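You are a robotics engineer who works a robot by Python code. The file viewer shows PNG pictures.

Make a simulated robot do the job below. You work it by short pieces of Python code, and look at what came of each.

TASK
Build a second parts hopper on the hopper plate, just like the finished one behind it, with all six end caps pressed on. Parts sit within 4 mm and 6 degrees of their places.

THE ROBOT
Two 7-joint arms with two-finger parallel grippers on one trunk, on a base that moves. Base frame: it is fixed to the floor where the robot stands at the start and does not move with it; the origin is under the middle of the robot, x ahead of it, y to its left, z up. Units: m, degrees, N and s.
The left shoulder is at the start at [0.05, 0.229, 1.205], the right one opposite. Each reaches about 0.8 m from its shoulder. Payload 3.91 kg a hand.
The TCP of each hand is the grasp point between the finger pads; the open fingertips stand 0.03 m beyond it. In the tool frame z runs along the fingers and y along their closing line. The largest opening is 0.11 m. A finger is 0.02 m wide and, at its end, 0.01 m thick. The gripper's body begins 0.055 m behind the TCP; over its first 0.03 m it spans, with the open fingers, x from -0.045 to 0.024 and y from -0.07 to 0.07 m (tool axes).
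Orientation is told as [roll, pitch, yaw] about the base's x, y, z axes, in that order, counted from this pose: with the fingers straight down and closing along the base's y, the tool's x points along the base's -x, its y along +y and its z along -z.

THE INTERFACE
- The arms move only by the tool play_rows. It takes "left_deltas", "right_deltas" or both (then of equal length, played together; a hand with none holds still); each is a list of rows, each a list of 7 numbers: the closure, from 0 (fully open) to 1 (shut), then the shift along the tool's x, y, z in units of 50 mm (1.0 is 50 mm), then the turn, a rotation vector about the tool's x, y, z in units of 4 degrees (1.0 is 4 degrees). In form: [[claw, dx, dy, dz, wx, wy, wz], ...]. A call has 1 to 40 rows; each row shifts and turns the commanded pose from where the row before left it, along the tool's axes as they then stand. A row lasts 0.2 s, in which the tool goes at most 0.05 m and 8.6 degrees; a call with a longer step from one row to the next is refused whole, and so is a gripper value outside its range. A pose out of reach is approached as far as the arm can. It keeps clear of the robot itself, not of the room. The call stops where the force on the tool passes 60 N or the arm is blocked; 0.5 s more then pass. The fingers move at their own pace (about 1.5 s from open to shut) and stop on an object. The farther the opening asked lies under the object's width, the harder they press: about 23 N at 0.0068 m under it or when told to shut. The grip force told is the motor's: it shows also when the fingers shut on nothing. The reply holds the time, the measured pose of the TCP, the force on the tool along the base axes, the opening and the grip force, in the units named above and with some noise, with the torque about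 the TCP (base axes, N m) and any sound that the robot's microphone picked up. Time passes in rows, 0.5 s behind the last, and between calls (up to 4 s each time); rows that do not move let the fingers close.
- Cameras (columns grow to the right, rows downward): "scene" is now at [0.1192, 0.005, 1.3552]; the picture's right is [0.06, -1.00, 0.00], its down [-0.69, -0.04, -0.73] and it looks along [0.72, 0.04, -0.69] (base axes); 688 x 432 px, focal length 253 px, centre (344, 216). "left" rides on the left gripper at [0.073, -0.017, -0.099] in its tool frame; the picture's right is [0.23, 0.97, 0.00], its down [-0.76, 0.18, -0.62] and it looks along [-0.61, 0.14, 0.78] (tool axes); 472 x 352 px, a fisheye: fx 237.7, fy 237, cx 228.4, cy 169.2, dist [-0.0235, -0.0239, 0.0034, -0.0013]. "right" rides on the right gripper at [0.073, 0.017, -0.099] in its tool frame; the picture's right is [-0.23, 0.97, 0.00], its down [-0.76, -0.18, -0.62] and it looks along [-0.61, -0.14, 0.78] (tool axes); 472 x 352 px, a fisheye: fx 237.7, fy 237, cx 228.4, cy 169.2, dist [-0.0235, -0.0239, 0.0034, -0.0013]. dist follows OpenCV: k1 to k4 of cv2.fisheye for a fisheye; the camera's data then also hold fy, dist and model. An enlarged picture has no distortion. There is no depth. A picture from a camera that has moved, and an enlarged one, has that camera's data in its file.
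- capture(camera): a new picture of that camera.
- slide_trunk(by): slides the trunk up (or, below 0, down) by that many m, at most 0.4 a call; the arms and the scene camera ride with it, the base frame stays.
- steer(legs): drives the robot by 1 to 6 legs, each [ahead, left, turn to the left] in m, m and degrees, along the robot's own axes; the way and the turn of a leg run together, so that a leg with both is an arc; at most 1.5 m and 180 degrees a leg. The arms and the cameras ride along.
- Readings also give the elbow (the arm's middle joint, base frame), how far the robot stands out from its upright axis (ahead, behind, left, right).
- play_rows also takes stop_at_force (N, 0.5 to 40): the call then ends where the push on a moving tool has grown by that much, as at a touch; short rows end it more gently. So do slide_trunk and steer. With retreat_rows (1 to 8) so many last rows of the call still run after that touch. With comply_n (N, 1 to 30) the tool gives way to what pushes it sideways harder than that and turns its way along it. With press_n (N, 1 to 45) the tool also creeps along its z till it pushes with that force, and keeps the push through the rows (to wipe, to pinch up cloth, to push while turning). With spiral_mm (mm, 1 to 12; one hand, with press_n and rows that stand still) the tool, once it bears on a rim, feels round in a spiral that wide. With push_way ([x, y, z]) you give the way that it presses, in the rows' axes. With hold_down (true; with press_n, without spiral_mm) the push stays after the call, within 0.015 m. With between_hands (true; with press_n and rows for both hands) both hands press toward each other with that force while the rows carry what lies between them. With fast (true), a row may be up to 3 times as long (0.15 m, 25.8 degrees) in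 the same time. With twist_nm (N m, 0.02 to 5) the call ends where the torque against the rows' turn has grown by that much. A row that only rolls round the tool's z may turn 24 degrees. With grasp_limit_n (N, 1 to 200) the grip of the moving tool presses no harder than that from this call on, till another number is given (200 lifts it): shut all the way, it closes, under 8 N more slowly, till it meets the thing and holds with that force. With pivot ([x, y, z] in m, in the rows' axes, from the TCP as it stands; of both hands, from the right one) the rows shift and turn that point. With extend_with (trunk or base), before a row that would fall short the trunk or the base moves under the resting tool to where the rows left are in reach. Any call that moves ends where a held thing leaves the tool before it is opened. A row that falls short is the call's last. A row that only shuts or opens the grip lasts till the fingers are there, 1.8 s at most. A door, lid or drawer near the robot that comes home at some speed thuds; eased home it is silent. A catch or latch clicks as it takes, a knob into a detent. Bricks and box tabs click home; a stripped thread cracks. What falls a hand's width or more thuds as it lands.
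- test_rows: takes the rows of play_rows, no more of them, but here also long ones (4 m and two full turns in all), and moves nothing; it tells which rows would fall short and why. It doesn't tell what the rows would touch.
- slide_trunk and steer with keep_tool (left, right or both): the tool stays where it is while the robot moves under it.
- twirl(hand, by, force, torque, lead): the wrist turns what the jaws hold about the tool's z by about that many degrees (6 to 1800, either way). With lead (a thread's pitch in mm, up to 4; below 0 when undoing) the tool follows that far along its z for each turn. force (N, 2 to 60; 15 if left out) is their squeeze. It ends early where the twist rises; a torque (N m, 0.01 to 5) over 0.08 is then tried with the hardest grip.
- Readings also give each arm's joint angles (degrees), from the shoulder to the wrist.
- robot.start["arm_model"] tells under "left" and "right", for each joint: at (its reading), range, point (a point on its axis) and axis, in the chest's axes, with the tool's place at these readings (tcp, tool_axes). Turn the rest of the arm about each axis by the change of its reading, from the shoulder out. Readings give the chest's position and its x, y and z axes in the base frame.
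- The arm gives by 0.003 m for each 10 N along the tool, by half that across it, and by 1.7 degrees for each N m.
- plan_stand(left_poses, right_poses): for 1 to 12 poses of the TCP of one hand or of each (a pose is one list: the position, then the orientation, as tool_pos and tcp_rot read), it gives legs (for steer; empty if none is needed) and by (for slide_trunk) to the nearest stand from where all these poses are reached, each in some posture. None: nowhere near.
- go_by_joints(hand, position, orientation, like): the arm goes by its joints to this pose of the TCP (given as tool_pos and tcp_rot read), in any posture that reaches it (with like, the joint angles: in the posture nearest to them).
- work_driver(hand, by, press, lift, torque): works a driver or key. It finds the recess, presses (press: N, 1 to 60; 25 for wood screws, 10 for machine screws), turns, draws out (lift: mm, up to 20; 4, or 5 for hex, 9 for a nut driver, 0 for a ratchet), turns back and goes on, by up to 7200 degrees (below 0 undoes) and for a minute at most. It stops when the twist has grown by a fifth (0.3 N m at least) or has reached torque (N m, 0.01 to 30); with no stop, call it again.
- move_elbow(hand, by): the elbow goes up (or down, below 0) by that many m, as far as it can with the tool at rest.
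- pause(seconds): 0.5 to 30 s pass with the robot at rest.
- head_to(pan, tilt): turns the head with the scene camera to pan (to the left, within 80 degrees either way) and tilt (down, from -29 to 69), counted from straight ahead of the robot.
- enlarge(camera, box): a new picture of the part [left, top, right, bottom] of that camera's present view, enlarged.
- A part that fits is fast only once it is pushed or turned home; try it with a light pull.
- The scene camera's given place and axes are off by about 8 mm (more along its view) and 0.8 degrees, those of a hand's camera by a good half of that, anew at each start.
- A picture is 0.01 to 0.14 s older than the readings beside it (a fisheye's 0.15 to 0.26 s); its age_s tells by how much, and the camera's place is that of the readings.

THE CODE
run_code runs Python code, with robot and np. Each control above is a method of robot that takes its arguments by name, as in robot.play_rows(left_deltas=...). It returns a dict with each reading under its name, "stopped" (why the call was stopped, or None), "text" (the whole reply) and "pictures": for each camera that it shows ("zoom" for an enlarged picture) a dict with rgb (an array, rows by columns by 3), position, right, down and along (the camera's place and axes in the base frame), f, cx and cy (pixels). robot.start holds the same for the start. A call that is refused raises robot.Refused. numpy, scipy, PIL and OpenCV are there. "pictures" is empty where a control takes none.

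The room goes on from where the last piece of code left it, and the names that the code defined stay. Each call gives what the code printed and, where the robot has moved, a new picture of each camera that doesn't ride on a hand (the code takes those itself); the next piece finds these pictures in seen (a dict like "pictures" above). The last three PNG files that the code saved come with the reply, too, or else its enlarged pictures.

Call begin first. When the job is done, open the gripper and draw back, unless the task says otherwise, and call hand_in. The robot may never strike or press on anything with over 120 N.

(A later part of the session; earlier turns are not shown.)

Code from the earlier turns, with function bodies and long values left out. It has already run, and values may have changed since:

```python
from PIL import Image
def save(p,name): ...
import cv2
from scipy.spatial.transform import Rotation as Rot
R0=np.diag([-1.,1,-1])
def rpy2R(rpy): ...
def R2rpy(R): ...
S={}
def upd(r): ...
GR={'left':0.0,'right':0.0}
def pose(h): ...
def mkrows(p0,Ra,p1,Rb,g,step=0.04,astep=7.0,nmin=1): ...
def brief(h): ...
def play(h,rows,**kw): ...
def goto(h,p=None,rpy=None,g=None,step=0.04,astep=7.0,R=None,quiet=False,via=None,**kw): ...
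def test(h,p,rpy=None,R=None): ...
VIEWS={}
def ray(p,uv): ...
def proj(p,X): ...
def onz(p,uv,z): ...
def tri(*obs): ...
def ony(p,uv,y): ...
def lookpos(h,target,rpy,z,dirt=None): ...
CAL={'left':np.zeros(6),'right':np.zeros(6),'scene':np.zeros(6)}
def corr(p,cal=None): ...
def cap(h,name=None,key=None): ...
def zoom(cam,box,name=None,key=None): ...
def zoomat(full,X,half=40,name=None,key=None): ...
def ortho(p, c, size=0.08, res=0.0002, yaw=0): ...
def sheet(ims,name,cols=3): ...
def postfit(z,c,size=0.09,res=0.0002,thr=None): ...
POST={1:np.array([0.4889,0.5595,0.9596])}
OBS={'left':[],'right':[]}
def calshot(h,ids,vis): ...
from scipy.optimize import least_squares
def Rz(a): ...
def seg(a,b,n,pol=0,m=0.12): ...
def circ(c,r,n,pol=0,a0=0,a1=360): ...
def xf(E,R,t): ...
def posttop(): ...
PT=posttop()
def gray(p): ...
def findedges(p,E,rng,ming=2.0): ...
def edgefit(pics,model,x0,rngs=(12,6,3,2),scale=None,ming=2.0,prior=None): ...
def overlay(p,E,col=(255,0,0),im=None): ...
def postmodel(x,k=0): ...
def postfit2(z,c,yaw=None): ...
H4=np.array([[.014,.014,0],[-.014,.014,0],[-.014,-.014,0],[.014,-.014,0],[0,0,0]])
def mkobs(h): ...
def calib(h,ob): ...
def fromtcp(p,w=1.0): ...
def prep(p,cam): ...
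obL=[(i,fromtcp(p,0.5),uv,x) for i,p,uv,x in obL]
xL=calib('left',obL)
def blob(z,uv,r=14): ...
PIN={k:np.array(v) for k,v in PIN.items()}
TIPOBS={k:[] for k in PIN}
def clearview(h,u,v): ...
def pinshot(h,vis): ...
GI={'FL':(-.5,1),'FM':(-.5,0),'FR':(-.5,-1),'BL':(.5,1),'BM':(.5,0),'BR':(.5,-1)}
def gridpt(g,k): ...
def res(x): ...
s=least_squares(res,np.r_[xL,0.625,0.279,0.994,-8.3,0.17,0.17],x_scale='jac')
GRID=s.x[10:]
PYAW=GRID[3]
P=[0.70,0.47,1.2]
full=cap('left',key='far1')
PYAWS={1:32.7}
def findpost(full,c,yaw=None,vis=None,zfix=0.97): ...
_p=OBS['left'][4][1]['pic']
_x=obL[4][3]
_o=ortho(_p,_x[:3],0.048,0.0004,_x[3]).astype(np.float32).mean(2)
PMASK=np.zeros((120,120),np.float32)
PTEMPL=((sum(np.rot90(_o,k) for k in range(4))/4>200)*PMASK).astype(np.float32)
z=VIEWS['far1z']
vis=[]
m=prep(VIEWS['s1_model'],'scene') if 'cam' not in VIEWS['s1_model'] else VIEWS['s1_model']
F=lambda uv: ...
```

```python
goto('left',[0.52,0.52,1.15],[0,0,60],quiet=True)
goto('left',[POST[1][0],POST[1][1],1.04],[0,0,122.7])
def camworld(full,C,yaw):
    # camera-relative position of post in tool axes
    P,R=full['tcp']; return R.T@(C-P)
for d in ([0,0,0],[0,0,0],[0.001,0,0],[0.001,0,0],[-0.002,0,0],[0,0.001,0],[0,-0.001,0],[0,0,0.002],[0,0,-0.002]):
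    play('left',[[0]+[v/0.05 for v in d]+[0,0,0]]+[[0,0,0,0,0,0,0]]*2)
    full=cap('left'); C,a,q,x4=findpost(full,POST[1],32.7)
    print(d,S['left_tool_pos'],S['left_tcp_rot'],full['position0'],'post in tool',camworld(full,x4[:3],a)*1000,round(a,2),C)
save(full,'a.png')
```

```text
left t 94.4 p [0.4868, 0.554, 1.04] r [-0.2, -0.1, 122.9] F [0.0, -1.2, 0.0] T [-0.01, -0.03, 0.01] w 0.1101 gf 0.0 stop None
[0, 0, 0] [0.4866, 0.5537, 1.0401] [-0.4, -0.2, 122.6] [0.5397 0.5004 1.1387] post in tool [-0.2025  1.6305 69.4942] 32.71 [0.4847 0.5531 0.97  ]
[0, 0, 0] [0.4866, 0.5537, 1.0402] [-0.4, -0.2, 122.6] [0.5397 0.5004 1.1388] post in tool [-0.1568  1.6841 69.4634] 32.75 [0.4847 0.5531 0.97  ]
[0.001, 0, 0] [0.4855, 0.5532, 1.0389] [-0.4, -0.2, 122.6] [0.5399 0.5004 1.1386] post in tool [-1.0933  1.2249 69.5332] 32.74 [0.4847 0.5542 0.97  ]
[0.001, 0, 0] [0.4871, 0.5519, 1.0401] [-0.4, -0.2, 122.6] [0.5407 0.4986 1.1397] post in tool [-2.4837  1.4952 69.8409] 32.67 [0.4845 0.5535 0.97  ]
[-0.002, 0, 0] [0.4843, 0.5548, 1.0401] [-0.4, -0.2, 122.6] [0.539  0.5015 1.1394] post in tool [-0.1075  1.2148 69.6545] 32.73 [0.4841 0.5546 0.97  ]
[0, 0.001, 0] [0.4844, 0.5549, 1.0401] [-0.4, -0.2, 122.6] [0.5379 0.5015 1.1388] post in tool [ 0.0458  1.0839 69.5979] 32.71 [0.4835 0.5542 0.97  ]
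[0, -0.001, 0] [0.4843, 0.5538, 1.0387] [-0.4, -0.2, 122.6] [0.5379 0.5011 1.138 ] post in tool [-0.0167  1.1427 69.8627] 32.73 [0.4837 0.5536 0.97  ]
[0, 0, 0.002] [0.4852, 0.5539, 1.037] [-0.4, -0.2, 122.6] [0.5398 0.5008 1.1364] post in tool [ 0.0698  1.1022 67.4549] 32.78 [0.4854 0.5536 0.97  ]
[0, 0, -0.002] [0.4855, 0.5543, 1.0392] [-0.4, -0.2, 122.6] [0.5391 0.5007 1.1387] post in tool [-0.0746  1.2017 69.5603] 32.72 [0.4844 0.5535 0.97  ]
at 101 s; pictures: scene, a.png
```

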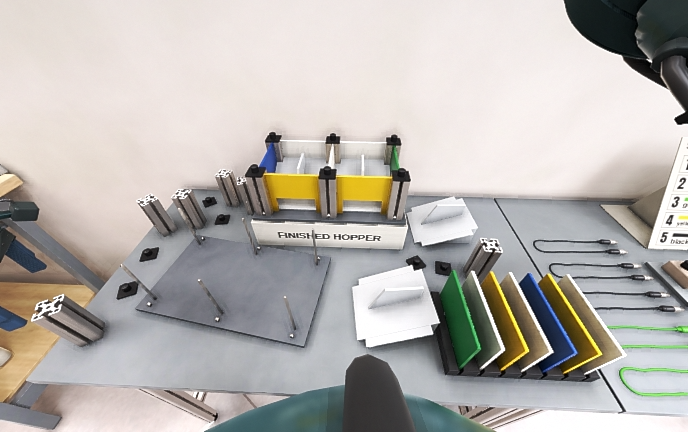

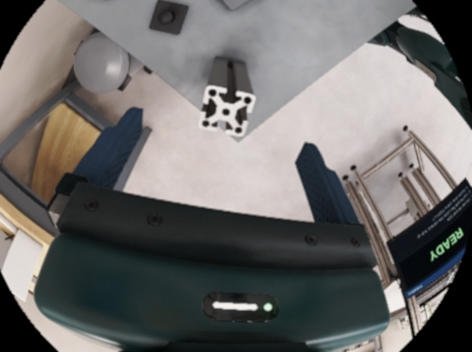

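```python
def relmove(h,d=(0,0,0),w=(0,0,0),g=None,step=0.03,hold=0,tool=False,**kw):
    # d: shift (base axes unless tool), w: rotation vector deg (base axes)
    p0,Ra=pose(h)
    if g is not None: GR[h]=g
    d=np.array(d,float); 
    if tool: d=Ra@d
    Rb=Rot.from_rotvec(np.radians(w)).as_matrix()@Ra
    rows=mkrows(p0,Ra,p0+d,Rb,GR[h],step,6.0)+[[GR[h],0,0,0,0,0,0]]*hold
    return play(h,rows,**kw)
def grip(h,g,n=2,**kw):
    GR[h]=g; r=play(h,[[g,0,0,0,0,0,0]]*n,**kw); brief(h); return r
def wid(w): return float(np.clip(1-w/0.11,0,1))
relmove('left',[0,0.0012,0.0795],tool=True,g=wid(0.075),step=0.015,stop_at_force=8); brief('left')
full=cap('left'); C,a,q,x4=findpost(full,POST[1],32.7); print(camworld(full,x4[:3],a)*1000,a,q)
z=zoom('left',[150,90,320,230]); sheet([full['rgb'],z['rgb']],'a.png')
```

```text
left t 104.6 p [0.485, 0.5539, 0.9616] r [-0.4, -0.2, 122.6] F [0.0, 0.5, 0.8] T [-0.04, -0.01, -0.01] w 0.075 gf 0.0 stop None
[-0.7842 -0.1846 -7.6573] 32.728816610505234 {'inl': 0.42, 'med': 0.27}
at 105 s; pictures: scene, a.png
```

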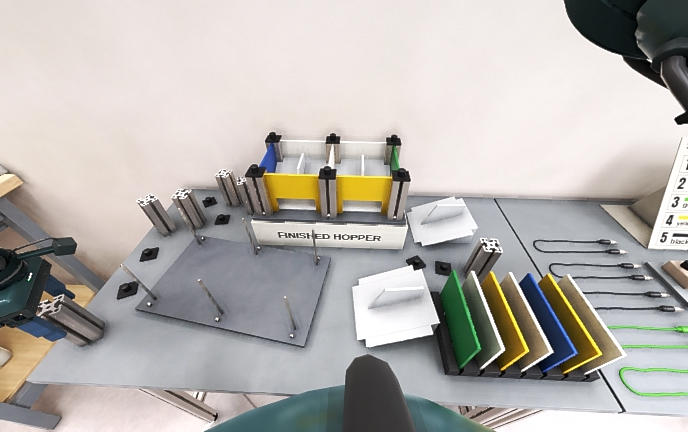

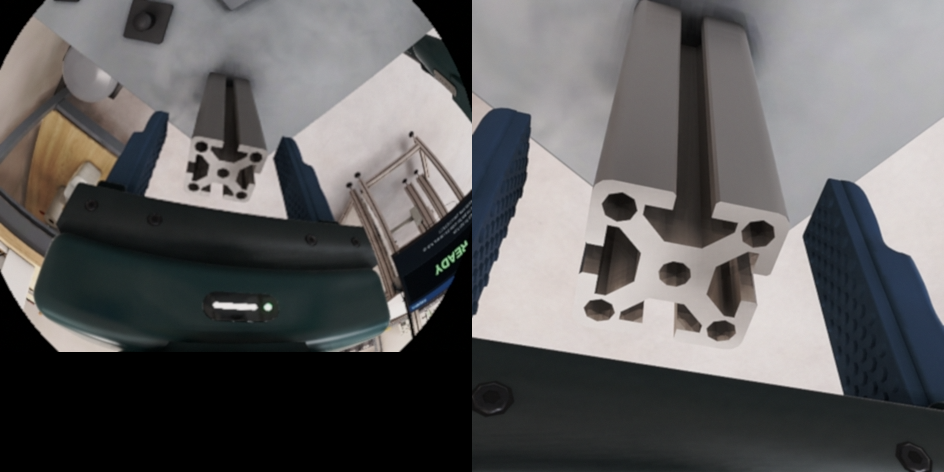

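```python
grip('left',1.0,1)
upd(robot.pause(seconds=0.5)); brief('left')
def postfull(T,cam):
    # T=(R,t) post frame, origin top centre; camera side is -x
    R,t=T; c=R.T@(cam-t)
    L=[PT*np.array([1,1,1,1,1,1,1])]
    for s in (1,-1):
        L.append(seg([-.02,s*.0042,0],[-.02,s*.0042,-.12],14,0,.05))
        L.append(seg([-.02,s*.005,-.12],[-.02,s*.016,-.12],6,0))
        cc=np.array([-.016,s*.016]); v=cc-c[:2]; v/=np.linalg.norm(v); n=np.array([-v[1],v[0]])*s
        if n[0]>0: cc=np.array([.016,s*.016]); v=cc-c[:2]; v/=np.linalg.norm(v); n=np.array([-v[1],v[0]])*s
        e=cc+.004*n
        L.append(seg([e[0],e[1],-.045],[e[0],e[1],-.12],10,0,.05))
    return xf(np.vstack(L),R,t)
HELD={}
def heldpost(h,T0,name='a.png',rngs=(10,5,3,2)):
    full=cap(h); P,R=full['tcp']
    z=zoom(h,[160,55,300,215])
    Rp=R@T0[0]; tp=P+R@T0[1]
    mk=lambda x:(Rp@Rot.from_rotvec(x[3:]).as_matrix(),tp+x[:3])
    x,q=edgefit([z],lambda x,k:postfull(mk(x),z['position']),np.zeros(6),rngs=rngs,ming=3)
    Rw,tw=mk(x); T=(R.T@Rw,R.T@(tw-P))
    print('held: top in tool mm',T[1]*1000,'bottom',(T[1]+T[0]@[0,0,-.12])*1000,'rot dev deg',np.degrees(x[3:]),q,'world tilt',np.degrees(Rw[:2,2]))
    if name: sheet([full['rgb'],overlay(z,postfull((Rw,tw),z['position']))],name)
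    return T
T=heldpost('left',(R0.T.copy(),np.array([-0.0008,0,-0.008])),'a.png')
relmove('left',[0,0,0.04],step=0.01,hold=3); brief('left')
T=heldpost('left',T,'b.png')
```

```text
left t 105.8 p [0.485, 0.5539, 0.9615] r [-0.3, -0.2, 122.6] F [-0.2, 0.3, 0.2] T [-0.02, 0.04, 0.01] w 0.0399 gf 23.6 stop None
left t 106.3 p [0.485, 0.5539, 0.9615] r [-0.3, -0.2, 122.6] F [0.5, 0.3, 0.5] T [0.0, 0.0, 0.01] w 0.0399 gf 23.3 stop None
held: top in tool mm [-0.7473 -0.3165 -8.9816] bottom [ -1.3351   0.2866 111.0154] rot dev deg [ 0.2877 -0.281   0.111 ] {'inl': 0.69, 'med': 0.28} world tilt [ 0.2911 -0.3734]
left t 108.0 p [0.4856, 0.5543, 1.0017] r [-0.3, -0.2, 122.6] F [0.4, 0.4, -1.3] T [-0.01, -0.01, 0.04] w 0.0399 gf 22.6 stop None
held: top in tool mm [-0.4972 -0.3674 -9.2722] bottom [ -0.1628  -0.0502 110.7269] rot dev deg [-0.1358  0.4405 -0.0401] {'inl': 0.67, 'med': 0.22} world tilt [-0.0504 -0.0588]
at 108 s; pictures: scene, a.png, b.png
```

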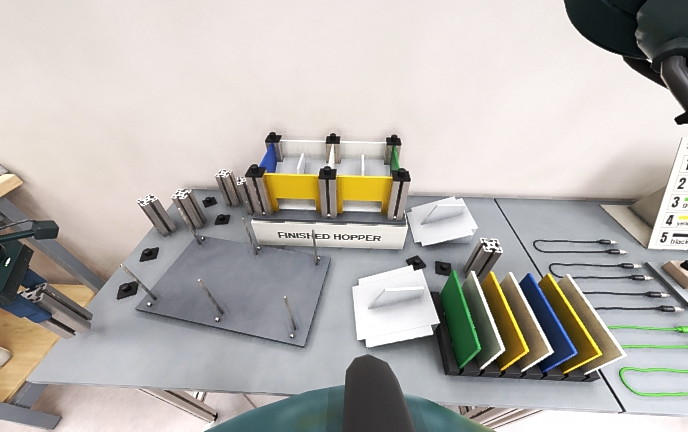

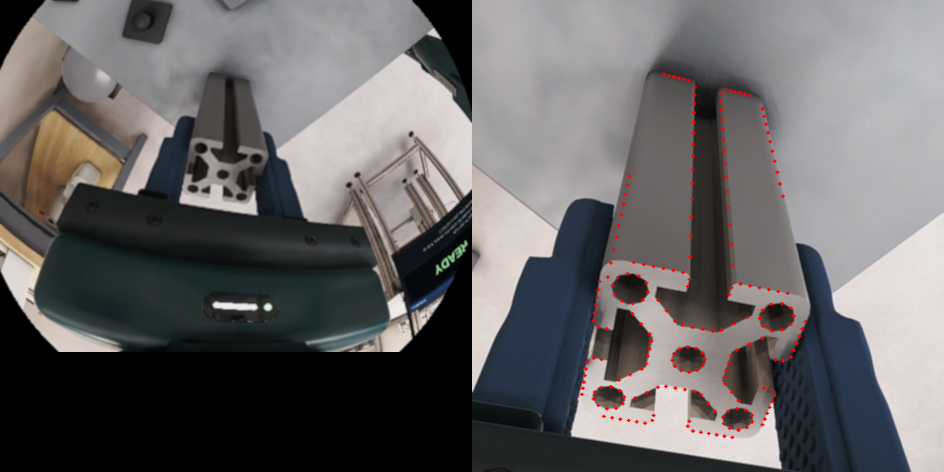

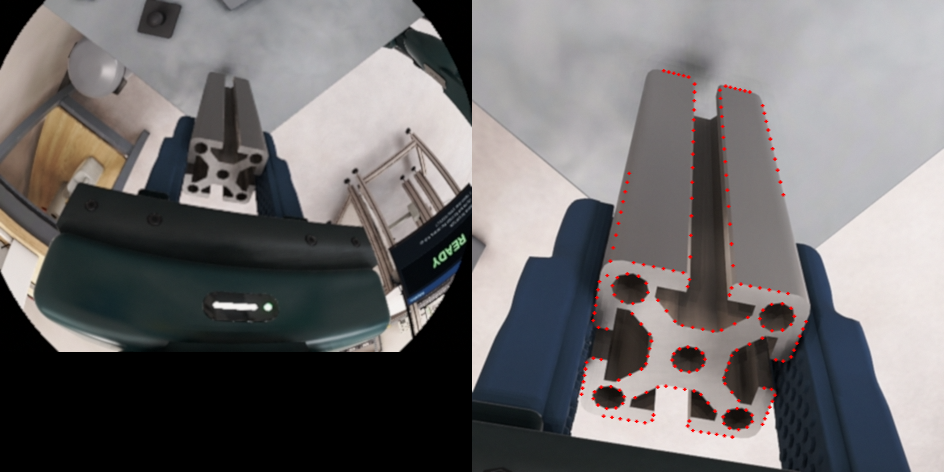

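```python
def tcpavg(h):
    full=cap(h); return full['tcp'],full
def align(h,T,Rw,tw,ref=np.zeros(3),n=4,tol=0.0005,atol=0.25,verbose=True):
    # bring the held part (pose T in the tool) to world pose Rw,tw ; ref = point of the part that matters
    for k in range(n+1):
        (P,R),full=tcpavg(h)
        Rc=R@T[0]; cur=P+R@T[1]+Rc@ref; des=tw+Rw@ref
        w=Rot.from_matrix(Rw@Rc.T).as_rotvec(); e=des-cur
        if verbose: print('  err mm',e*1000,'deg',np.degrees(w))
        if k==n or (np.hypot(*e[:2])<tol and abs(e[2])<0.0012 and np.degrees(np.linalg.norm(w))<atol): break
        gain=1.0 if np.linalg.norm(e)>0.0015 else 0.7
        if np.degrees(np.linalg.norm(w))<atol: w=w*0
        d=gain*e-(Rot.from_rotvec(w).as_matrix()-np.eye(3))@(cur-P)
        relmove(h,d,np.degrees(w),hold=3)
    return full,e
def tcpfor(T,Rw,tw):
    R=Rw@T[0].T; return tw-R@T[1],R
def pinmodel(k,cam,z0=0.862,z1=0.985):
    c=PIN[k]; v=(c-cam)[:2]; v/=np.linalg.norm(v); n=np.array([-v[1],v[0]])*0.003
    return np.vstack([seg(list(c[:2]+s*n)+[z0],list(c[:2]+s*n)+[z1],14,0,.02) for s in (1,-1)]+[circ([c[0],c[1],0.86],0.003,10)])
HELD['left']=T
relmove('left',[0,0,0.125],step=0.025)
Rw=Rz(PYAW+90); tw=PIN['FL']+[0,0,0.128]
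P,R=tcpfor(T,Rw,tw); print(P,R2rpy(R),test('left',P,R=R))
goto('left',P+[0,0,0.01],R=R,step=0.025)
full,e=align('left',T,Rw,tw,np.array([0,0,-.12]))
z=zoomat(full,PIN['FL']-[0,0,0.09],36)
(P,R)=full['tcp']
im=overlay(z,pinmodel('FL',z['position'])); im=overlay(z,postfull((R@T[0],P+R@T[1]),z['position']),(0,255,0),im)
sheet([full['rgb'],z['rgb'],im],'a.png')
```

```text
[0.565  0.4593 1.1137] [-0.1515 -0.1596 81.5973] every row is in reach
left t 111.1 p [0.5643, 0.4613, 1.122] r [0.0, 0.2, 81.8] F [0.7, 0.6, -2.4] T [-0.03, 0.01, 0.01] w 0.0399 gf 23.3 stop None
  err mm [ 1.5021 -1.3852 -9.0797] deg [ 0.2963 -0.2282 -0.1901]
  err mm [-0.1217 -0.0437 -0.812 ] deg [-0.1166  0.2849  0.274 ]
  err mm [-0.5598 -1.1082 -0.2485] deg [-0.1659 -0.199   0.3213]
  err mm [ 0.983   0.6529 -0.5242] deg [-0.1927 -0.228  -0.2214]
  err mm [-1.5808  0.1898  0.5135] deg [ 0.338   0.2571 -0.1445]
at 115 s; pictures: scene, a.png
```

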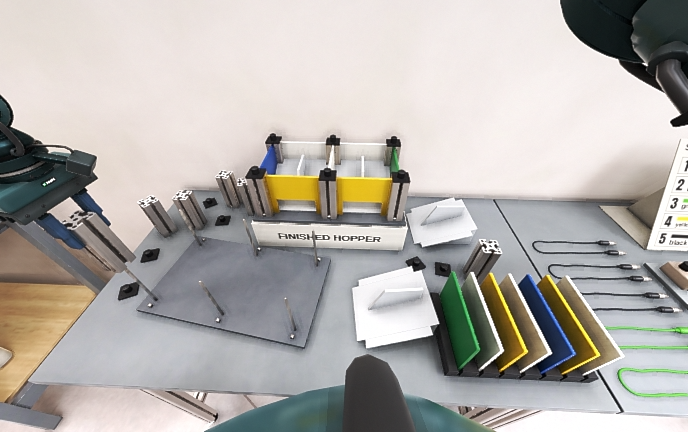

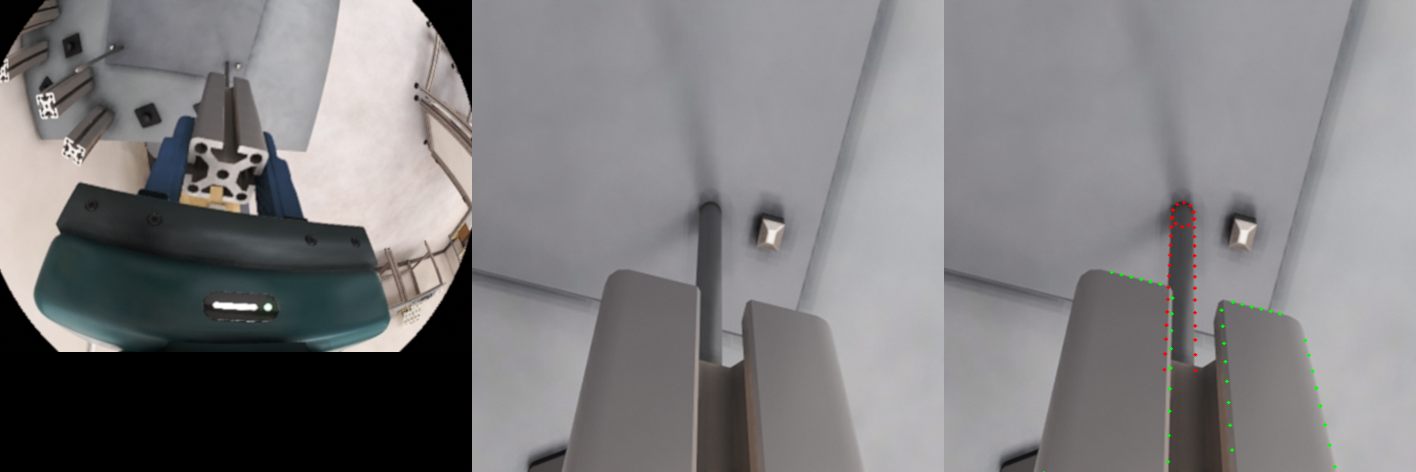

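```python
def pinE(c,cam,r=0.0025,z1=0.92):
    v=(c[:2]-cam[:2]); v/=np.linalg.norm(v); n=np.array([-v[1],v[0]])*r
    a=np.degrees(np.arctan2(-v[1],-v[0]))
    return np.vstack([seg(list(c[:2]+s*n)+[0.865],list(c[:2]+s*n)+[z1],12,s,.02) for s in (1,-1)]+[circ([c[0],c[1],0.860],r,10,-1,a-60,a+60)])
def seepin(full,k,z1=0.92):
    z=zoomat(full,PIN[k]-[0,0,0.11],30)
    x,q=edgefit([z],lambda x,_:pinE(x[:2],z['position'],x[2],z1),[PIN[k][0],PIN[k][1],0.0025],rngs=(7,4,2),ming=1.5)
    return x,q,z
x,q,z=seepin(full,'FL'); print((x[:2]-PIN['FL'][:2])*1000,x[2],q)
im=overlay(z,pinE(x[:2],z['position'],x[2])); sheet([z['rgb'],im],'a.png')
```

```text
[ 0.0853 -0.3048] 0.0029567353666842665 {'inl': 1.0, 'med': 0.12}
at 115 s; pictures: a.png
```

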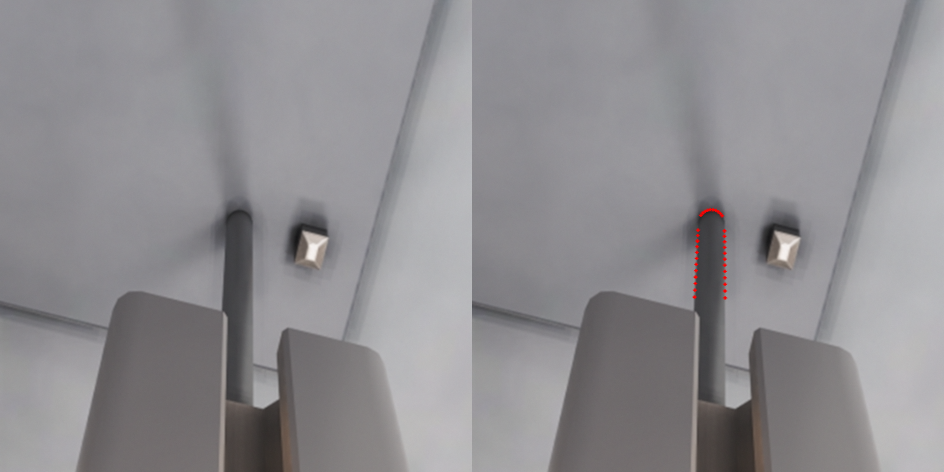

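```python
def servopin(h,k,n=5,tol=0.0005):
    T=HELD[h]
    for i in range(n+1):
        full=cap(h); P,R=full['tcp']; Rc=R@T[0]; b=P+R@T[1]+Rc@[0,0,-.12]
        x,q,z=seepin(full,k); c=x[:2] if (q['inl']>0.6 and np.linalg.norm(x[:2]-PIN[k][:2])<0.003) else PIN[k][:2]
        c=0.75*c+0.25*PIN[k][:2]
        e=c-b[:2]
        print('  e',e*1000,'pin dev',(x[:2]-PIN[k][:2])*1000,q,'bottom z',round(b[2],4),'tilt',np.degrees(Rc[:2,2]),'yaw err',round((np.degrees(np.arctan2(Rc[1,0],Rc[0,0]))-PYAW+45)%90-45,2))
        if np.linalg.norm(e)<tol or i==n: break
        relmove(h,[0.8*e[0],0.8*e[1],0],hold=3)
    return b,z
b,z=servopin('left','FL')
r=relmove('left',[0,0,-(b[2]-0.995)-0.014],step=0.001,stop_at_force=3); brief('left')
full=cap('left','a.png')
```

```text
e [-1.5138 -0.0381] pin dev [ 0.0894 -0.3039] {'inl': 0.97, 'med': 0.12} bottom z 1.0025 tilt [-0.2576  0.3377] yaw err 0.14
  e [-0.2975 -0.4725] pin dev [0.2785 0.003 ] {'inl': 1.0, 'med': 0.11} bottom z 1.0018 tilt [-0.3337  0.3734] yaw err 0.18
  e [0.8323 1.039 ] pin dev [-1.2117 -0.6745] {'inl': 0.74, 'med': 0.16} bottom z 1.003 tilt [-0.2933  0.3118] yaw err 0.15
  e [-0.2876 -0.3955] pin dev [-0.3095 -0.5069] {'inl': 0.97, 'med': 0.08} bottom z 1.0032 tilt [-0.3085  0.3497] yaw err 0.15
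left t 122.3 p [0.5644, 0.4601, 1.0905] r [-0.5, 0.2, 81.7] F [-0.5, -0.3, -2.0] T [-0.02, -0.01, 0.03] w 0.0399 gf 23.1 stop None
at 122 s; pictures: scene, a.png
```

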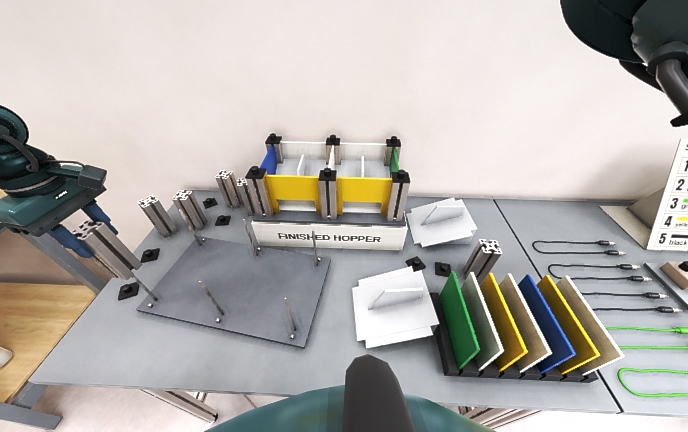

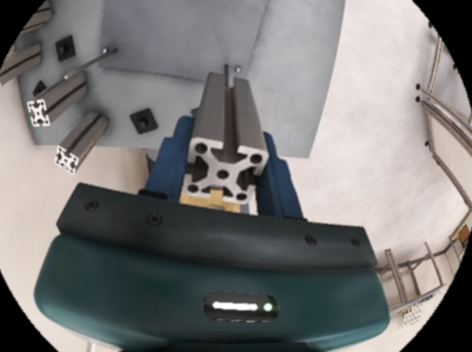

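```python
def bottomz(h):
    P,R=pose(h); T=HELD[h]; return (P+R@T[1]+R@T[0]@[0,0,-.12])[2]
def slidepost(h):
    for zt,st in ((0.93,0.004),(0.878,0.004),(0.864,0.0015),(0.857,0.0008)):
        r=relmove(h,[0,0,zt-bottomz(h)],step=st,stop_at_force=6 if zt>0.86 else 4); brief(h); print('   bottom',round(bottomz(h),4))
        if r['stopped']: break
slidepost('left')
full=cap('left'); z=zoom('left',[160,55,300,215]); sheet([full['rgb'],z['rgb']],'a.png')
```

```text
left t 125.4 p [0.5647, 0.4598, 1.0408] r [-0.5, 0.3, 81.8] F [-0.2, -2.0, -1.0] T [-0.09, -0.01, -0.01] w 0.0399 gf 23.0 stop None
   bottom 0.9301
left t 128.7 p [0.5659, 0.4594, 0.9904] r [-0.2, 0.0, 81.8] F [-1.4, -0.8, -1.7] T [0.0, 0.21, 0.03] w 0.0399 gf 23.3 stop None
   bottom 0.8797
left t 131.2 p [0.5652, 0.4586, 0.9753] r [-0.3, 0.1, 81.8] F [-1.3, -0.3, -0.7] T [0.01, 0.15, -0.02] w 0.0399 gf 23.4 stop None
   bottom 0.8646
left t 132.8 p [0.5658, 0.4588, 0.9731] r [-0.3, 0.1, 81.8] F [-0.7, -0.6, 0.2] T [0.03, 0.13, 0.0] w 0.0399 gf 23.0 stop stopped in row 5 (left hand): the force on the tool changed by as much as was asked; the commanded pose now lies on the row's line, as far along as the tool got
   bottom 0.8624
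at 133 s; pictures: scene, a.png
```

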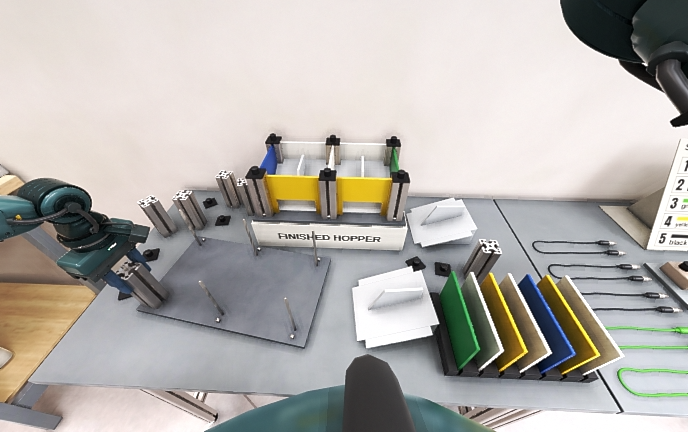

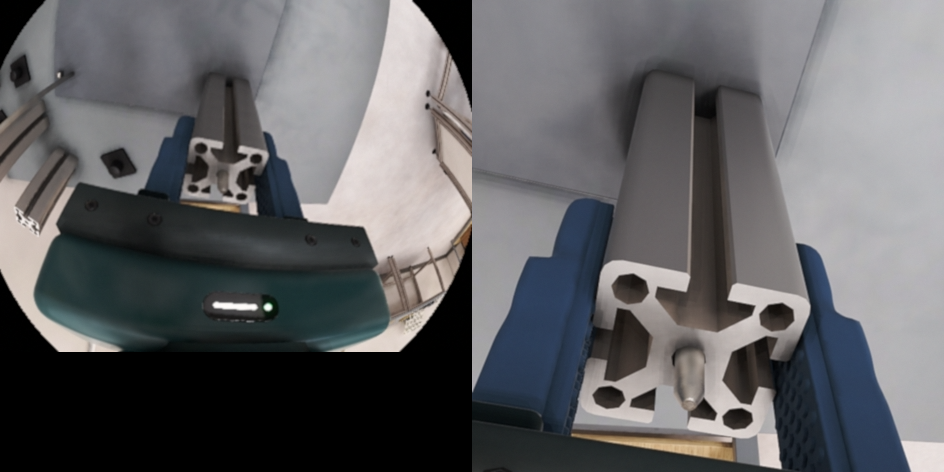

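```python
r=relmove('left',[0,0,-0.005],step=0.0006,stop_at_force=7); brief('left'); print(bottomz('left'))
grip('left',wid(0.07),1)
relmove('left',[0,0,0.08],step=0.02,hold=3)
full=cap('left'); vis=[]; print(findpost(full,[*PIN['FL'][:2],0.981],PYAW,vis,zfix=0.981)); 
z=zoom('scene',[90,230,200,330])
sheet([full['rgb'],vis[0],z['rgb']],'a.png')
```

```text
left t 135.1 p [0.5656, 0.4588, 0.9731] r [-0.4, 0.2, 81.9] F [-1.0, -0.6, 1.4] T [0.04, 0.08, 0.0] w 0.0399 gf 22.6 stop stopped in row 9 (left hand): the force on the tool changed by as much as was asked; the commanded pose now lies on the row's line, as far along as the tool got
0.8623762117634048
left t 135.8 p [0.5655, 0.4588, 0.971] r [-0.4, 0.2, 81.9] F [-0.1, -0.1, 1.0] T [0.0, -0.01, 0.0] w 0.0699 gf 0.0 stop None
(array([0.5656, 0.4594, 0.981 ]), np.float64(-8.047768106635578), {'inl': 0.82, 'med': 0.42}, array([ 0.5657,  0.4591,  0.9817, -8.0742]))
at 137 s; pictures: scene
```

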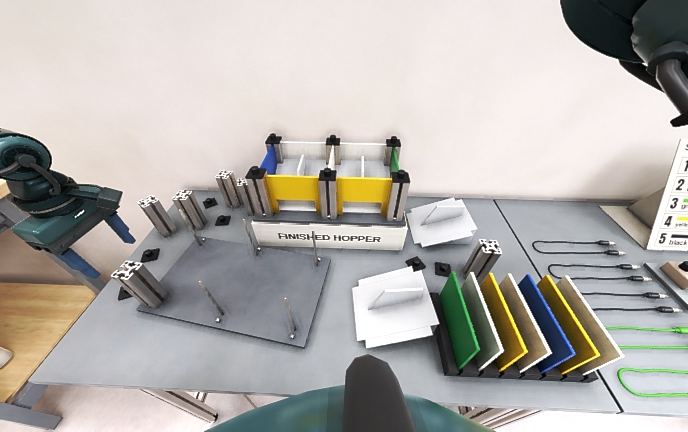

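View /workdir/runs/start0/a.png

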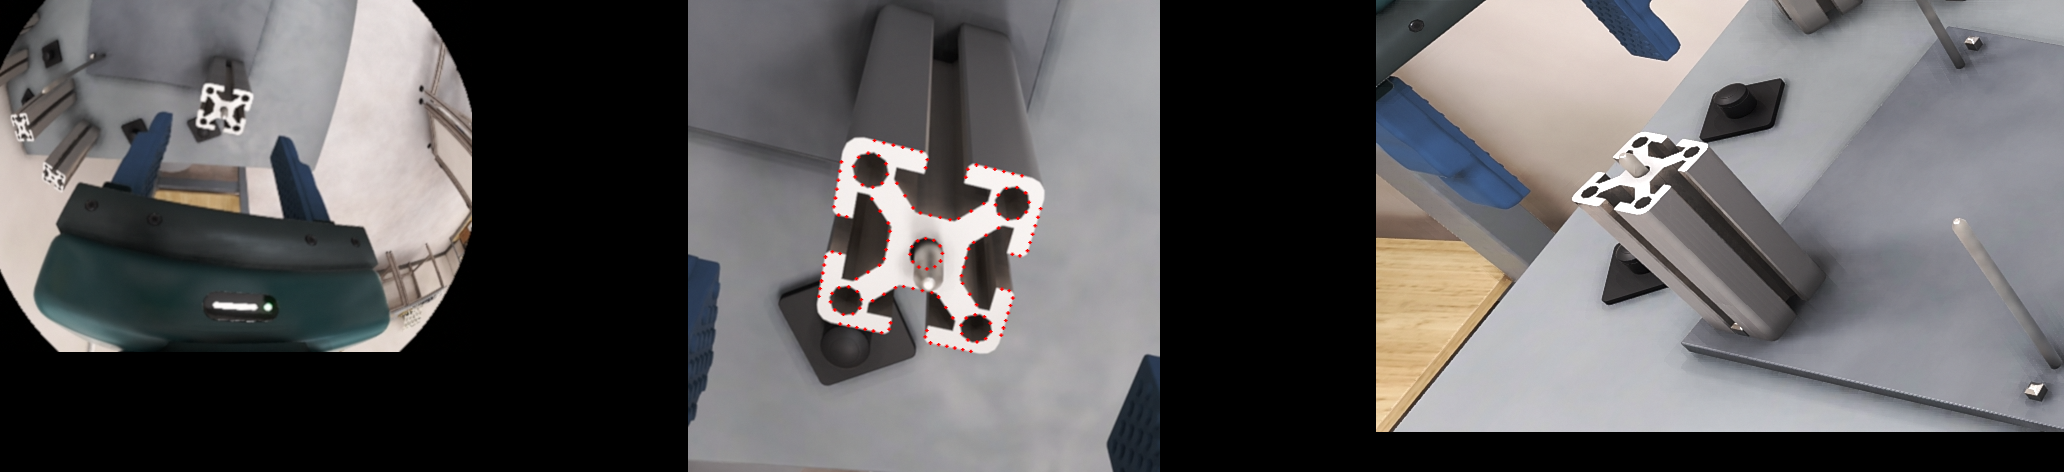

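```python
def sheet(ims,name,cols=3):
    h=max(i.shape[0] for i in ims); rows=[]
    for k in range(0,len(ims),cols):
        rr=ims[k:k+cols]; hh=max(i.shape[0] for i in rr)
        rows.append(np.hstack([np.pad(i,((0,hh-i.shape[0]),(0,0),(0,0))) for i in rr]))
    w=max(r.shape[1] for r in rows); o=np.vstack([np.pad(r,((0,0),(0,w-r.shape[1]),(0,0))) for r in rows])
    s=min(1,1900/max(o.shape[:2]))
    if s<1: o=cv2.resize(o,None,fx=s,fy=s,interpolation=cv2.INTER_AREA)
    Image.fromarray(o).save(name)
ZP=0.8615
def pinE(c,cam,r=0.003,z1=0.92):
    v=(c[:2]-cam[:2]); v/=np.linalg.norm(v); n=np.array([-v[1],v[0]])*r
    a=np.degrees(np.arctan2(-v[1],-v[0]))
    return np.vstack([seg(list(c[:2]+s*n)+[0.866],list(c[:2]+s*n)+[z1],12,s,.02) for s in (1,-1)]+[circ([c[0],c[1],ZP],r,10,-1,a-60,a+60)])
print('table front', onz(prep(seen['scene'],'scene'),(200,392),0.85))
goto('left',[0.60,0.36,1.22],[0,0,0],g=0)
r=upd(robot.steer(legs=[[0.0,0.12,0],[0.11,0,0]])); print(r['text'])
```

```text
table front [0.3912 0.2859 0.85  ]
left t 140.2 p [0.5988, 0.3585, 1.2217] r [0.0, -0.4, -0.5] F [-0.3, 0.7, 0.2] T [-0.05, 0.0, 0.03] w 0.1099 gf 0.0 stop None
t: 143.2
left_tool_pos: [0.7089, 0.4775, 1.2209]
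left_tcp_rot: [-0.2, -0.3, -0.3]
left_contact_force: [-0.3, 0.2, -0.2]
left_wrist_torque: [0.03, -0.03, -0.02]
left_gripper_width: 0.1099
left_finger_force: 0.1
left_joint angles: [92.4, 65.6, -68.6, 100.1, -84.7, 112.7, -144.6]
left_elbow: [0.4712, 0.6203, 1.2921]
right_tool_pos: [0.5599, -0.3315, 1.2395]
right_tcp_rot: [-0.1, -0.1, 0.1]
right_contact_force: [0.0, 0.4, 0.4]
right_wrist_torque: [0.01, -0.02, 0.03]
right_gripper_width: 0.1101
right_finger_force: 0.1
right_joint angles: [120.0, -18.3, 86.9, 117.0, 59.1, 88.0, 80.8]
right_elbow: [0.5889, -0.0322, 1.4282]
trunk travel left (down, up): [-0.499, 0.004]
robot x, y, heading: [0.2779, 0.1176, 0.1]
stands out: [0.477, 0.295, 0.57, 0.52]
chest position: [0.2801, 0.119, 1.2775]
chest axes: [[1.0, 0.0, 0.0005], [0.0, 1.0, -0.0001], [-0.0005, 0.0001, 1.0]]
head pan, tilt: [3.2, 43.5]
at 143 s; pictures: scene
```

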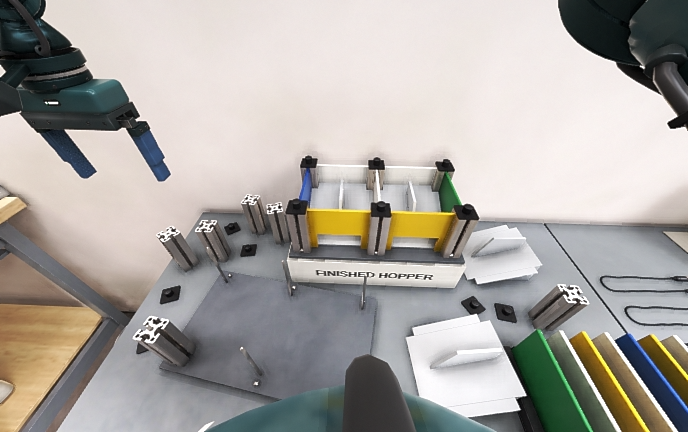

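```python
P=[0.83,0.24,1.26]; print(test('left',P,[0,-5,0]))
goto('left',P,[0,-5,0]); upd(robot.pause(seconds=0.8)); fm=cap('left',key='model1')
zm=zoomat(fm,[0.87,0.16,1.05],75,key='model1z')
for i in (2,3,4,5):
    if clearview('left',*proj(fm,POST[i])[0]): print(i,POST[i],findpost(fm,POST[i],PYAWS[i]))
sheet([fm['rgb'][::-1,::-1],zm['rgb'][::-1,::-1],ortho(zm,[0.87,0.2,1.075],0.3,0.0005)],'a.png')
zoom('scene',[270,145,490,290],'b.png');
```

```text
every row is in reach
left t 145.2 p [0.8301, 0.2409, 1.2597] r [0.2, -4.9, -0.1] F [0.4, -0.4, -1.1] T [-0.03, 0.01, 0.01] w 0.1099 gf 0.0 stop None
2 [0.7906 0.5662 0.97  ] (array([0.7897, 0.5674, 0.97  ]), np.float64(-32.829394114140065), {'inl': 0.83, 'med': 0.3}, array([  0.7895,   0.5655,   0.9721, -32.7569]))
3 [0.8209 0.4874 0.97  ] (array([0.8202, 0.4883, 0.97  ]), np.float64(0.6816134221620319), {'inl': 0.82, 'med': 0.16}, array([0.82  , 0.4877, 0.971 , 0.6626]))
4 [0.9282 0.4124 0.97  ] (array([0.9275, 0.4132, 0.97  ]), np.float64(-6.542255023616676), {'inl': 0.79, 'med': 0.19}, array([ 0.9273,  0.413 ,  0.9704, -6.5781]))
5 [0.8968 0.3372 0.97  ] (array([0.8962, 0.3379, 0.97  ]), np.float64(20.271398590979704), {'inl': 0.78, 'med': 0.18}, array([ 0.8961,  0.3378,  0.9704, 20.2842]))
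at 146 s; pictures: scene, a.png, b.png
```

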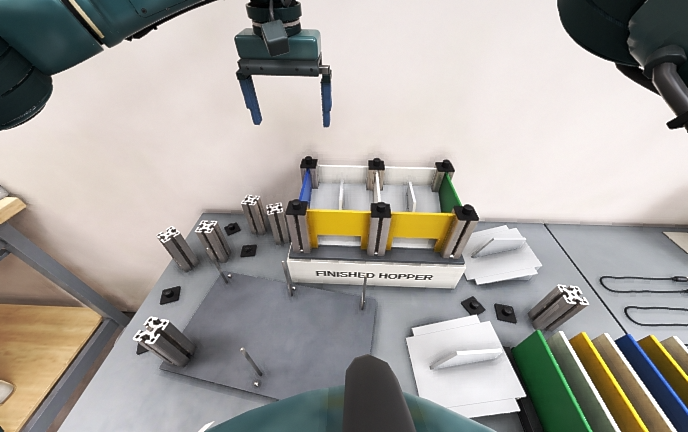

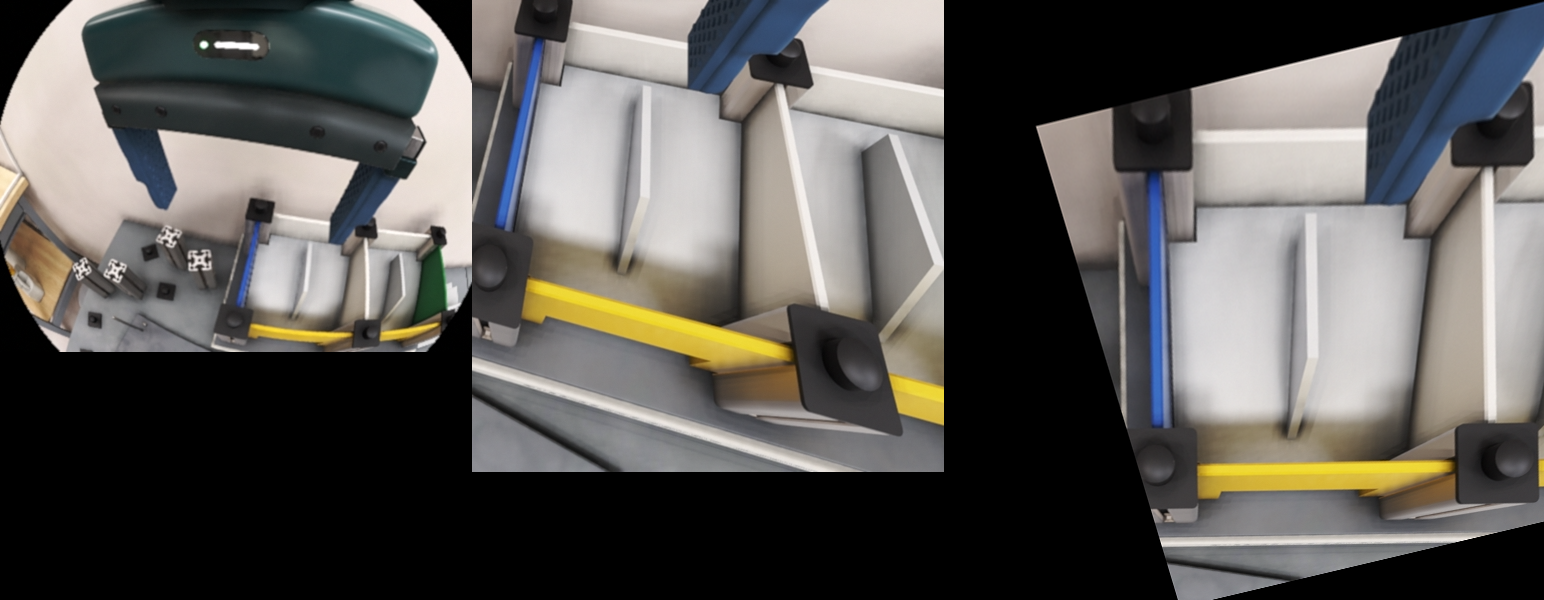

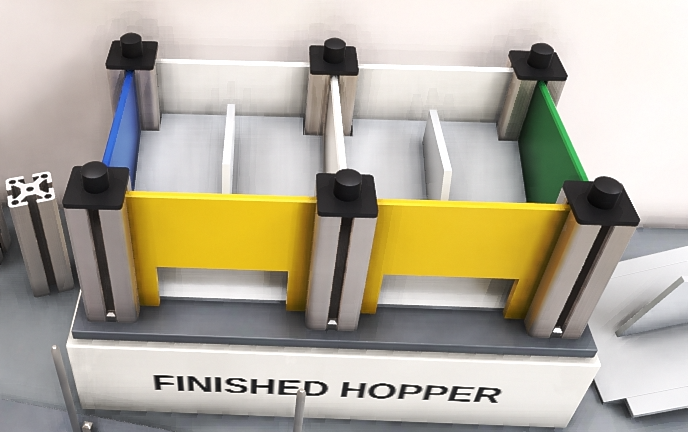

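```python
def pickpost(h,i,yaw,pitch,openw=0.066,zsafe=1.14,depth=0.010):
    R=rpy2R([0,pitch,yaw]); back=-Rz(yaw)[:,0]*0.003*(abs(pitch)/15)
    C=POST[i].copy(); tgt=C+back-[0,0,depth]
    p0,_=pose(h)
    goto(h,[tgt[0],tgt[1],max(zsafe,min(p0[2],1.2))],R=R,g=wid(openw),quiet=True)
    goto(h,tgt+[0,0,0.06],R=R,quiet=True,step=0.03); relmove(h,hold=2)
    for it in range(2):
        full=cap(h); C,a,q,x4=findpost(full,C,PYAWS[i]); P,Rt=full['tcp']
        y=yaw+((a-yaw+45)%90-45); Rd=rpy2R([0,pitch,y]); w=np.degrees(Rot.from_matrix(Rd@Rt.T).as_rotvec())
        e=C+back-[0,0,depth]-P; print('  post',C,round(a,2),q,'e',e*1000,w)
        assert q['inl']>0.5 and np.hypot(*e[:2])<0.012
        if it==0: relmove(h,[e[0],e[1],0],w if np.linalg.norm(w)>0.5 else (0,0,0),hold=3)
    r=relmove(h,e,step=0.012,stop_at_force=6); brief(h)
    assert not r['stopped']
    grip(h,1.0,1); upd(robot.pause(seconds=0.5))
    P,Rt=pose(h); T0=(Rt.T@Rz(y),Rt.T@(C-P))
    relmove(h,[0,0,0.03],step=0.01,hold=3); brief(h)
    HELD[h]=heldpost(h,T0,'a.png')
goto('left',[0.78,0.42,1.22],[0,-10,-15],quiet=True)
print(test('left',POST[2]+[0,0,0.1],[0,-15,-32.8]),test('left',POST[2]-[0,0,0.01],[0,-15,-32.8]))
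```

```text
left hand would fall short: row 3, 4, 5 (row 3: joint 7 at its end (1 is at the shoulder); short by 0.04 m and 4.0 degrees; another posture of the arm reaches the last pose; with extend_with the robot looks for a place from which the rows are in reach) left hand would fall short: row 3, 4, 5, 6, 7 (row 3: joint 7 at its end (1 is at the shoulder); short by 0.007 m and 1.0 degrees; another posture of the arm reaches the last pose; with extend_with the robot looks for a place from which the rows are in reach)
at 147 s; pictures: scene
```

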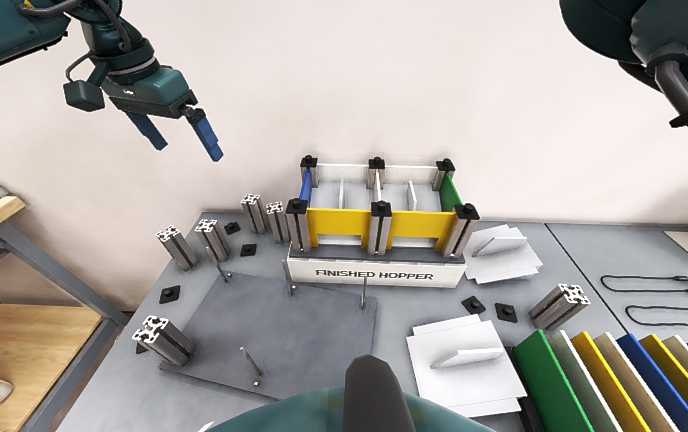

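```python
t=test('left',POST[2]-[0,0,0.01],[0,0,57.2]); print(t)
assert t.startswith('every')
pickpost('left',2,57.2,0,openw=0.062)
```

```text
every row is in reach
  post [0.7901 0.5663 0.97  ] -32.84 {'inl': 0.87, 'med': 0.2} e [ -0.2392  -0.5027 -58.4638] [-0.0183 -0.1313  0.0174]
  post [0.7897 0.5666 0.97  ] -32.86 {'inl': 0.87, 'med': 0.4} e [ -0.1471   0.7011 -59.2815] [-0.0216 -0.1002 -0.0218]
left t 156.4 p [0.7891, 0.5679, 0.96] r [0.2, 0.1, 57.1] F [0.3, -0.1, -0.3] T [0.0, 0.0, 0.01] w 0.0618 gf 0.1 stop None
left t 157.6 p [0.7891, 0.5677, 0.9601] r [0.1, 0.1, 57.1] F [-0.5, 0.0, 1.1] T [-0.04, -0.03, -0.01] w 0.04 gf 23.1 stop None
left t 159.8 p [0.7897, 0.5676, 0.9903] r [0.2, 0.1, 57.1] F [0.1, 0.5, -1.7] T [0.04, -0.02, 0.02] w 0.04 gf 23.0 stop None
held: top in tool mm [  0.2339  -0.3201 -10.1437] bottom [  0.0189  -0.3015 109.8561] rot dev deg [ 0.1089 -0.0026 -0.1143] {'inl': 0.71, 'med': 0.19} world tilt [ 0.1477 -0.0795]
at 160 s; pictures: scene, a.png
```

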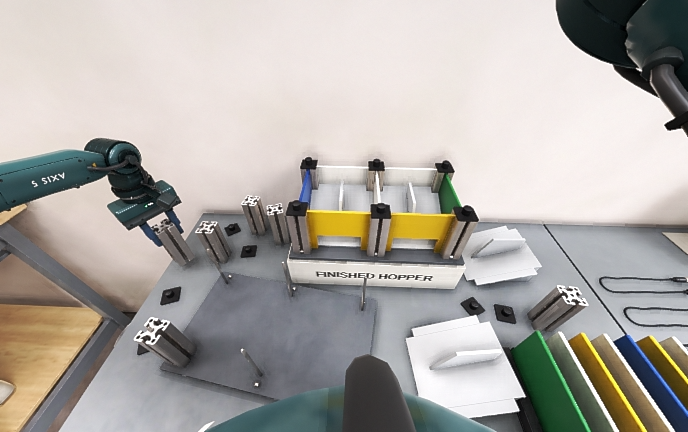

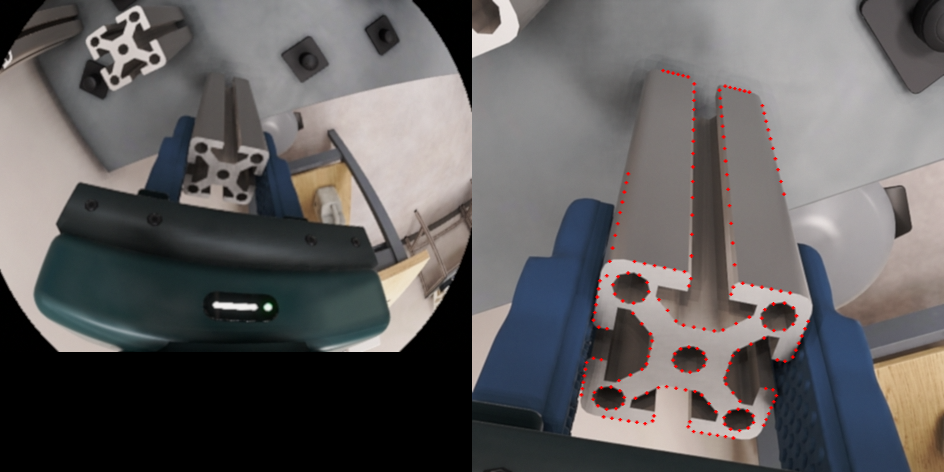

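```python
def hoverpost(h,k,yaw,lift=True):
    T=HELD[h]
    if lift: relmove(h,[0,0,1.018-bottomz(h)],step=0.025)
    Rw=Rz(yaw); tw=PIN[k]+[0,0,0.128]
    P,R=tcpfor(T,Rw,tw); t=test(h,P+[0,0,0.015],R=R); print(P,R2rpy(R),t); assert t.startswith('every')
    goto(h,P+[0,0,0.015],R=R,step=0.025,astep=5,quiet=True); relmove(h,hold=2)
    full,e=align(h,T,Rw,tw,np.array([0,0,-.12]),n=1,atol=0.35)
    return servopin(h,k)
def threadpost(h,k,b):
    r=relmove(h,[0,0,-(b[2]-0.995)-0.014],step=0.001,stop_at_force=3.5); brief(h); print('   bottom',round(bottomz(h),4))
    if r['stopped']: return False
    slidepost(h)
    return bottomz(h)<0.8645
def releasepost(h,k,openw=0.066):
    r=relmove(h,[0,0,-0.003],step=0.0006,stop_at_force=5); print('   bottom',round(bottomz(h),4),r['stopped'] is not None)
    grip(h,wid(openw),1)
    relmove(h,[0,0,0.08],step=0.02,hold=3)
    full=cap(h); vis=[]; o=findpost(full,[*PIN[k][:2],0.9815],PYAW,vis,zfix=0.9815); print(k,o,PIN[k])
    sheet([full['rgb'],vis[0]],'b.png')
b,z=hoverpost('left','BL',PYAW+90); save(z,'a.png')
if threadpost('left','BL',b): releasepost('left','BL')
```

```text
[0.7335 0.4353 1.1128] [-0.0089  0.1027 81.7438] every row is in reach
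  err mm [ -1.8887  -1.2479 -15.0544] deg [-0.3045 -0.1942 -0.0618]
  err mm [ 1.4157  0.5911 -1.3838] deg [ 0.2437 -0.1497 -0.0408]
  e [0.577  0.5431] pin dev [-1.1183 -0.064 ] {'inl': 0.82, 'med': 0.11} bottom z 1.0044 tilt [0.1496 0.2438] yaw err 0.04
  e [0.3881 0.5598] pin dev [-1.2569 -0.1065] {'inl': 0.88, 'med': 0.11} bottom z 1.0046 tilt [0.1402 0.2434] yaw err 0.04
  e [0.4175 0.5226] pin dev [-1.2316 -0.1568] {'inl': 0.91, 'med': 0.1} bottom z 1.0046 tilt [0.1428 0.2435] yaw err 0.04
  e [-0.9011 -0.6947] pin dev [ 0.3794 -0.7671] {'inl': 0.94, 'med': 0.1} bottom z 1.0032 tilt [0.1531 0.2276] yaw err 0.03
  e [0.2808 0.3142] pin dev [-1.1549 -0.3129] {'inl': 0.88, 'med': 0.1} bottom z 1.0035 tilt [0.1146 0.273 ] yaw err 0.05
left t 173.3 p [0.7322, 0.4344, 1.0914] r [0.1, 0.4, 81.8] F [-0.2, -0.1, -2.0] T [-0.03, 0.04, -0.03] w 0.04 gf 23.0 stop None
   bottom 0.9815
left t 176.2 p [0.7343, 0.4347, 1.0397] r [0.1, 0.4, 81.8] F [0.3, 0.1, -2.1] T [0.0, 0.03, 0.01] w 0.04 gf 23.0 stop None
   bottom 0.9298
left t 179.2 p [0.7333, 0.4345, 0.9866] r [0.1, 0.4, 81.8] F [-0.2, 0.0, -1.6] T [-0.03, 0.02, -0.03] w 0.04 gf 23.1 stop None
   bottom 0.8767
left t 181.2 p [0.7344, 0.4355, 0.9737] r [0.1, 0.4, 81.8] F [-1.2, -0.3, -1.7] T [0.02, 0.0, 0.02] w 0.04 gf 22.7 stop None
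   bottom 0.8638
left t 183.1 p [0.7334, 0.4348, 0.9713] r [0.1, 0.2, 81.9] F [-0.3, -0.4, 0.2] T [0.03, -0.02, -0.02] w 0.04 gf 23.1 stop stopped in row 7 (left hand): the force on the tool changed by as much as was asked; the commanded pose now lies on the row's line, as far along as the tool got
   bottom 0.8614
   bottom 0.8614 True
left t 185.8 p [0.7332, 0.4347, 0.9713] r [0.1, 0.1, 81.9] F [0.5, 0.0, -0.4] T [-0.02, -0.02, 0.01] w 0.0657 gf 0.1 stop None
BL (array([0.7334, 0.4349, 0.9815]), np.float64(-8.1981127922478), {'inl': 0.65, 'med': 0.21}, array([ 0.7334,  0.4341,  0.9832, -8.2003])) [0.7338 0.4351 0.995 ]
at 188 s; pictures: scene, a.png, b.png
```

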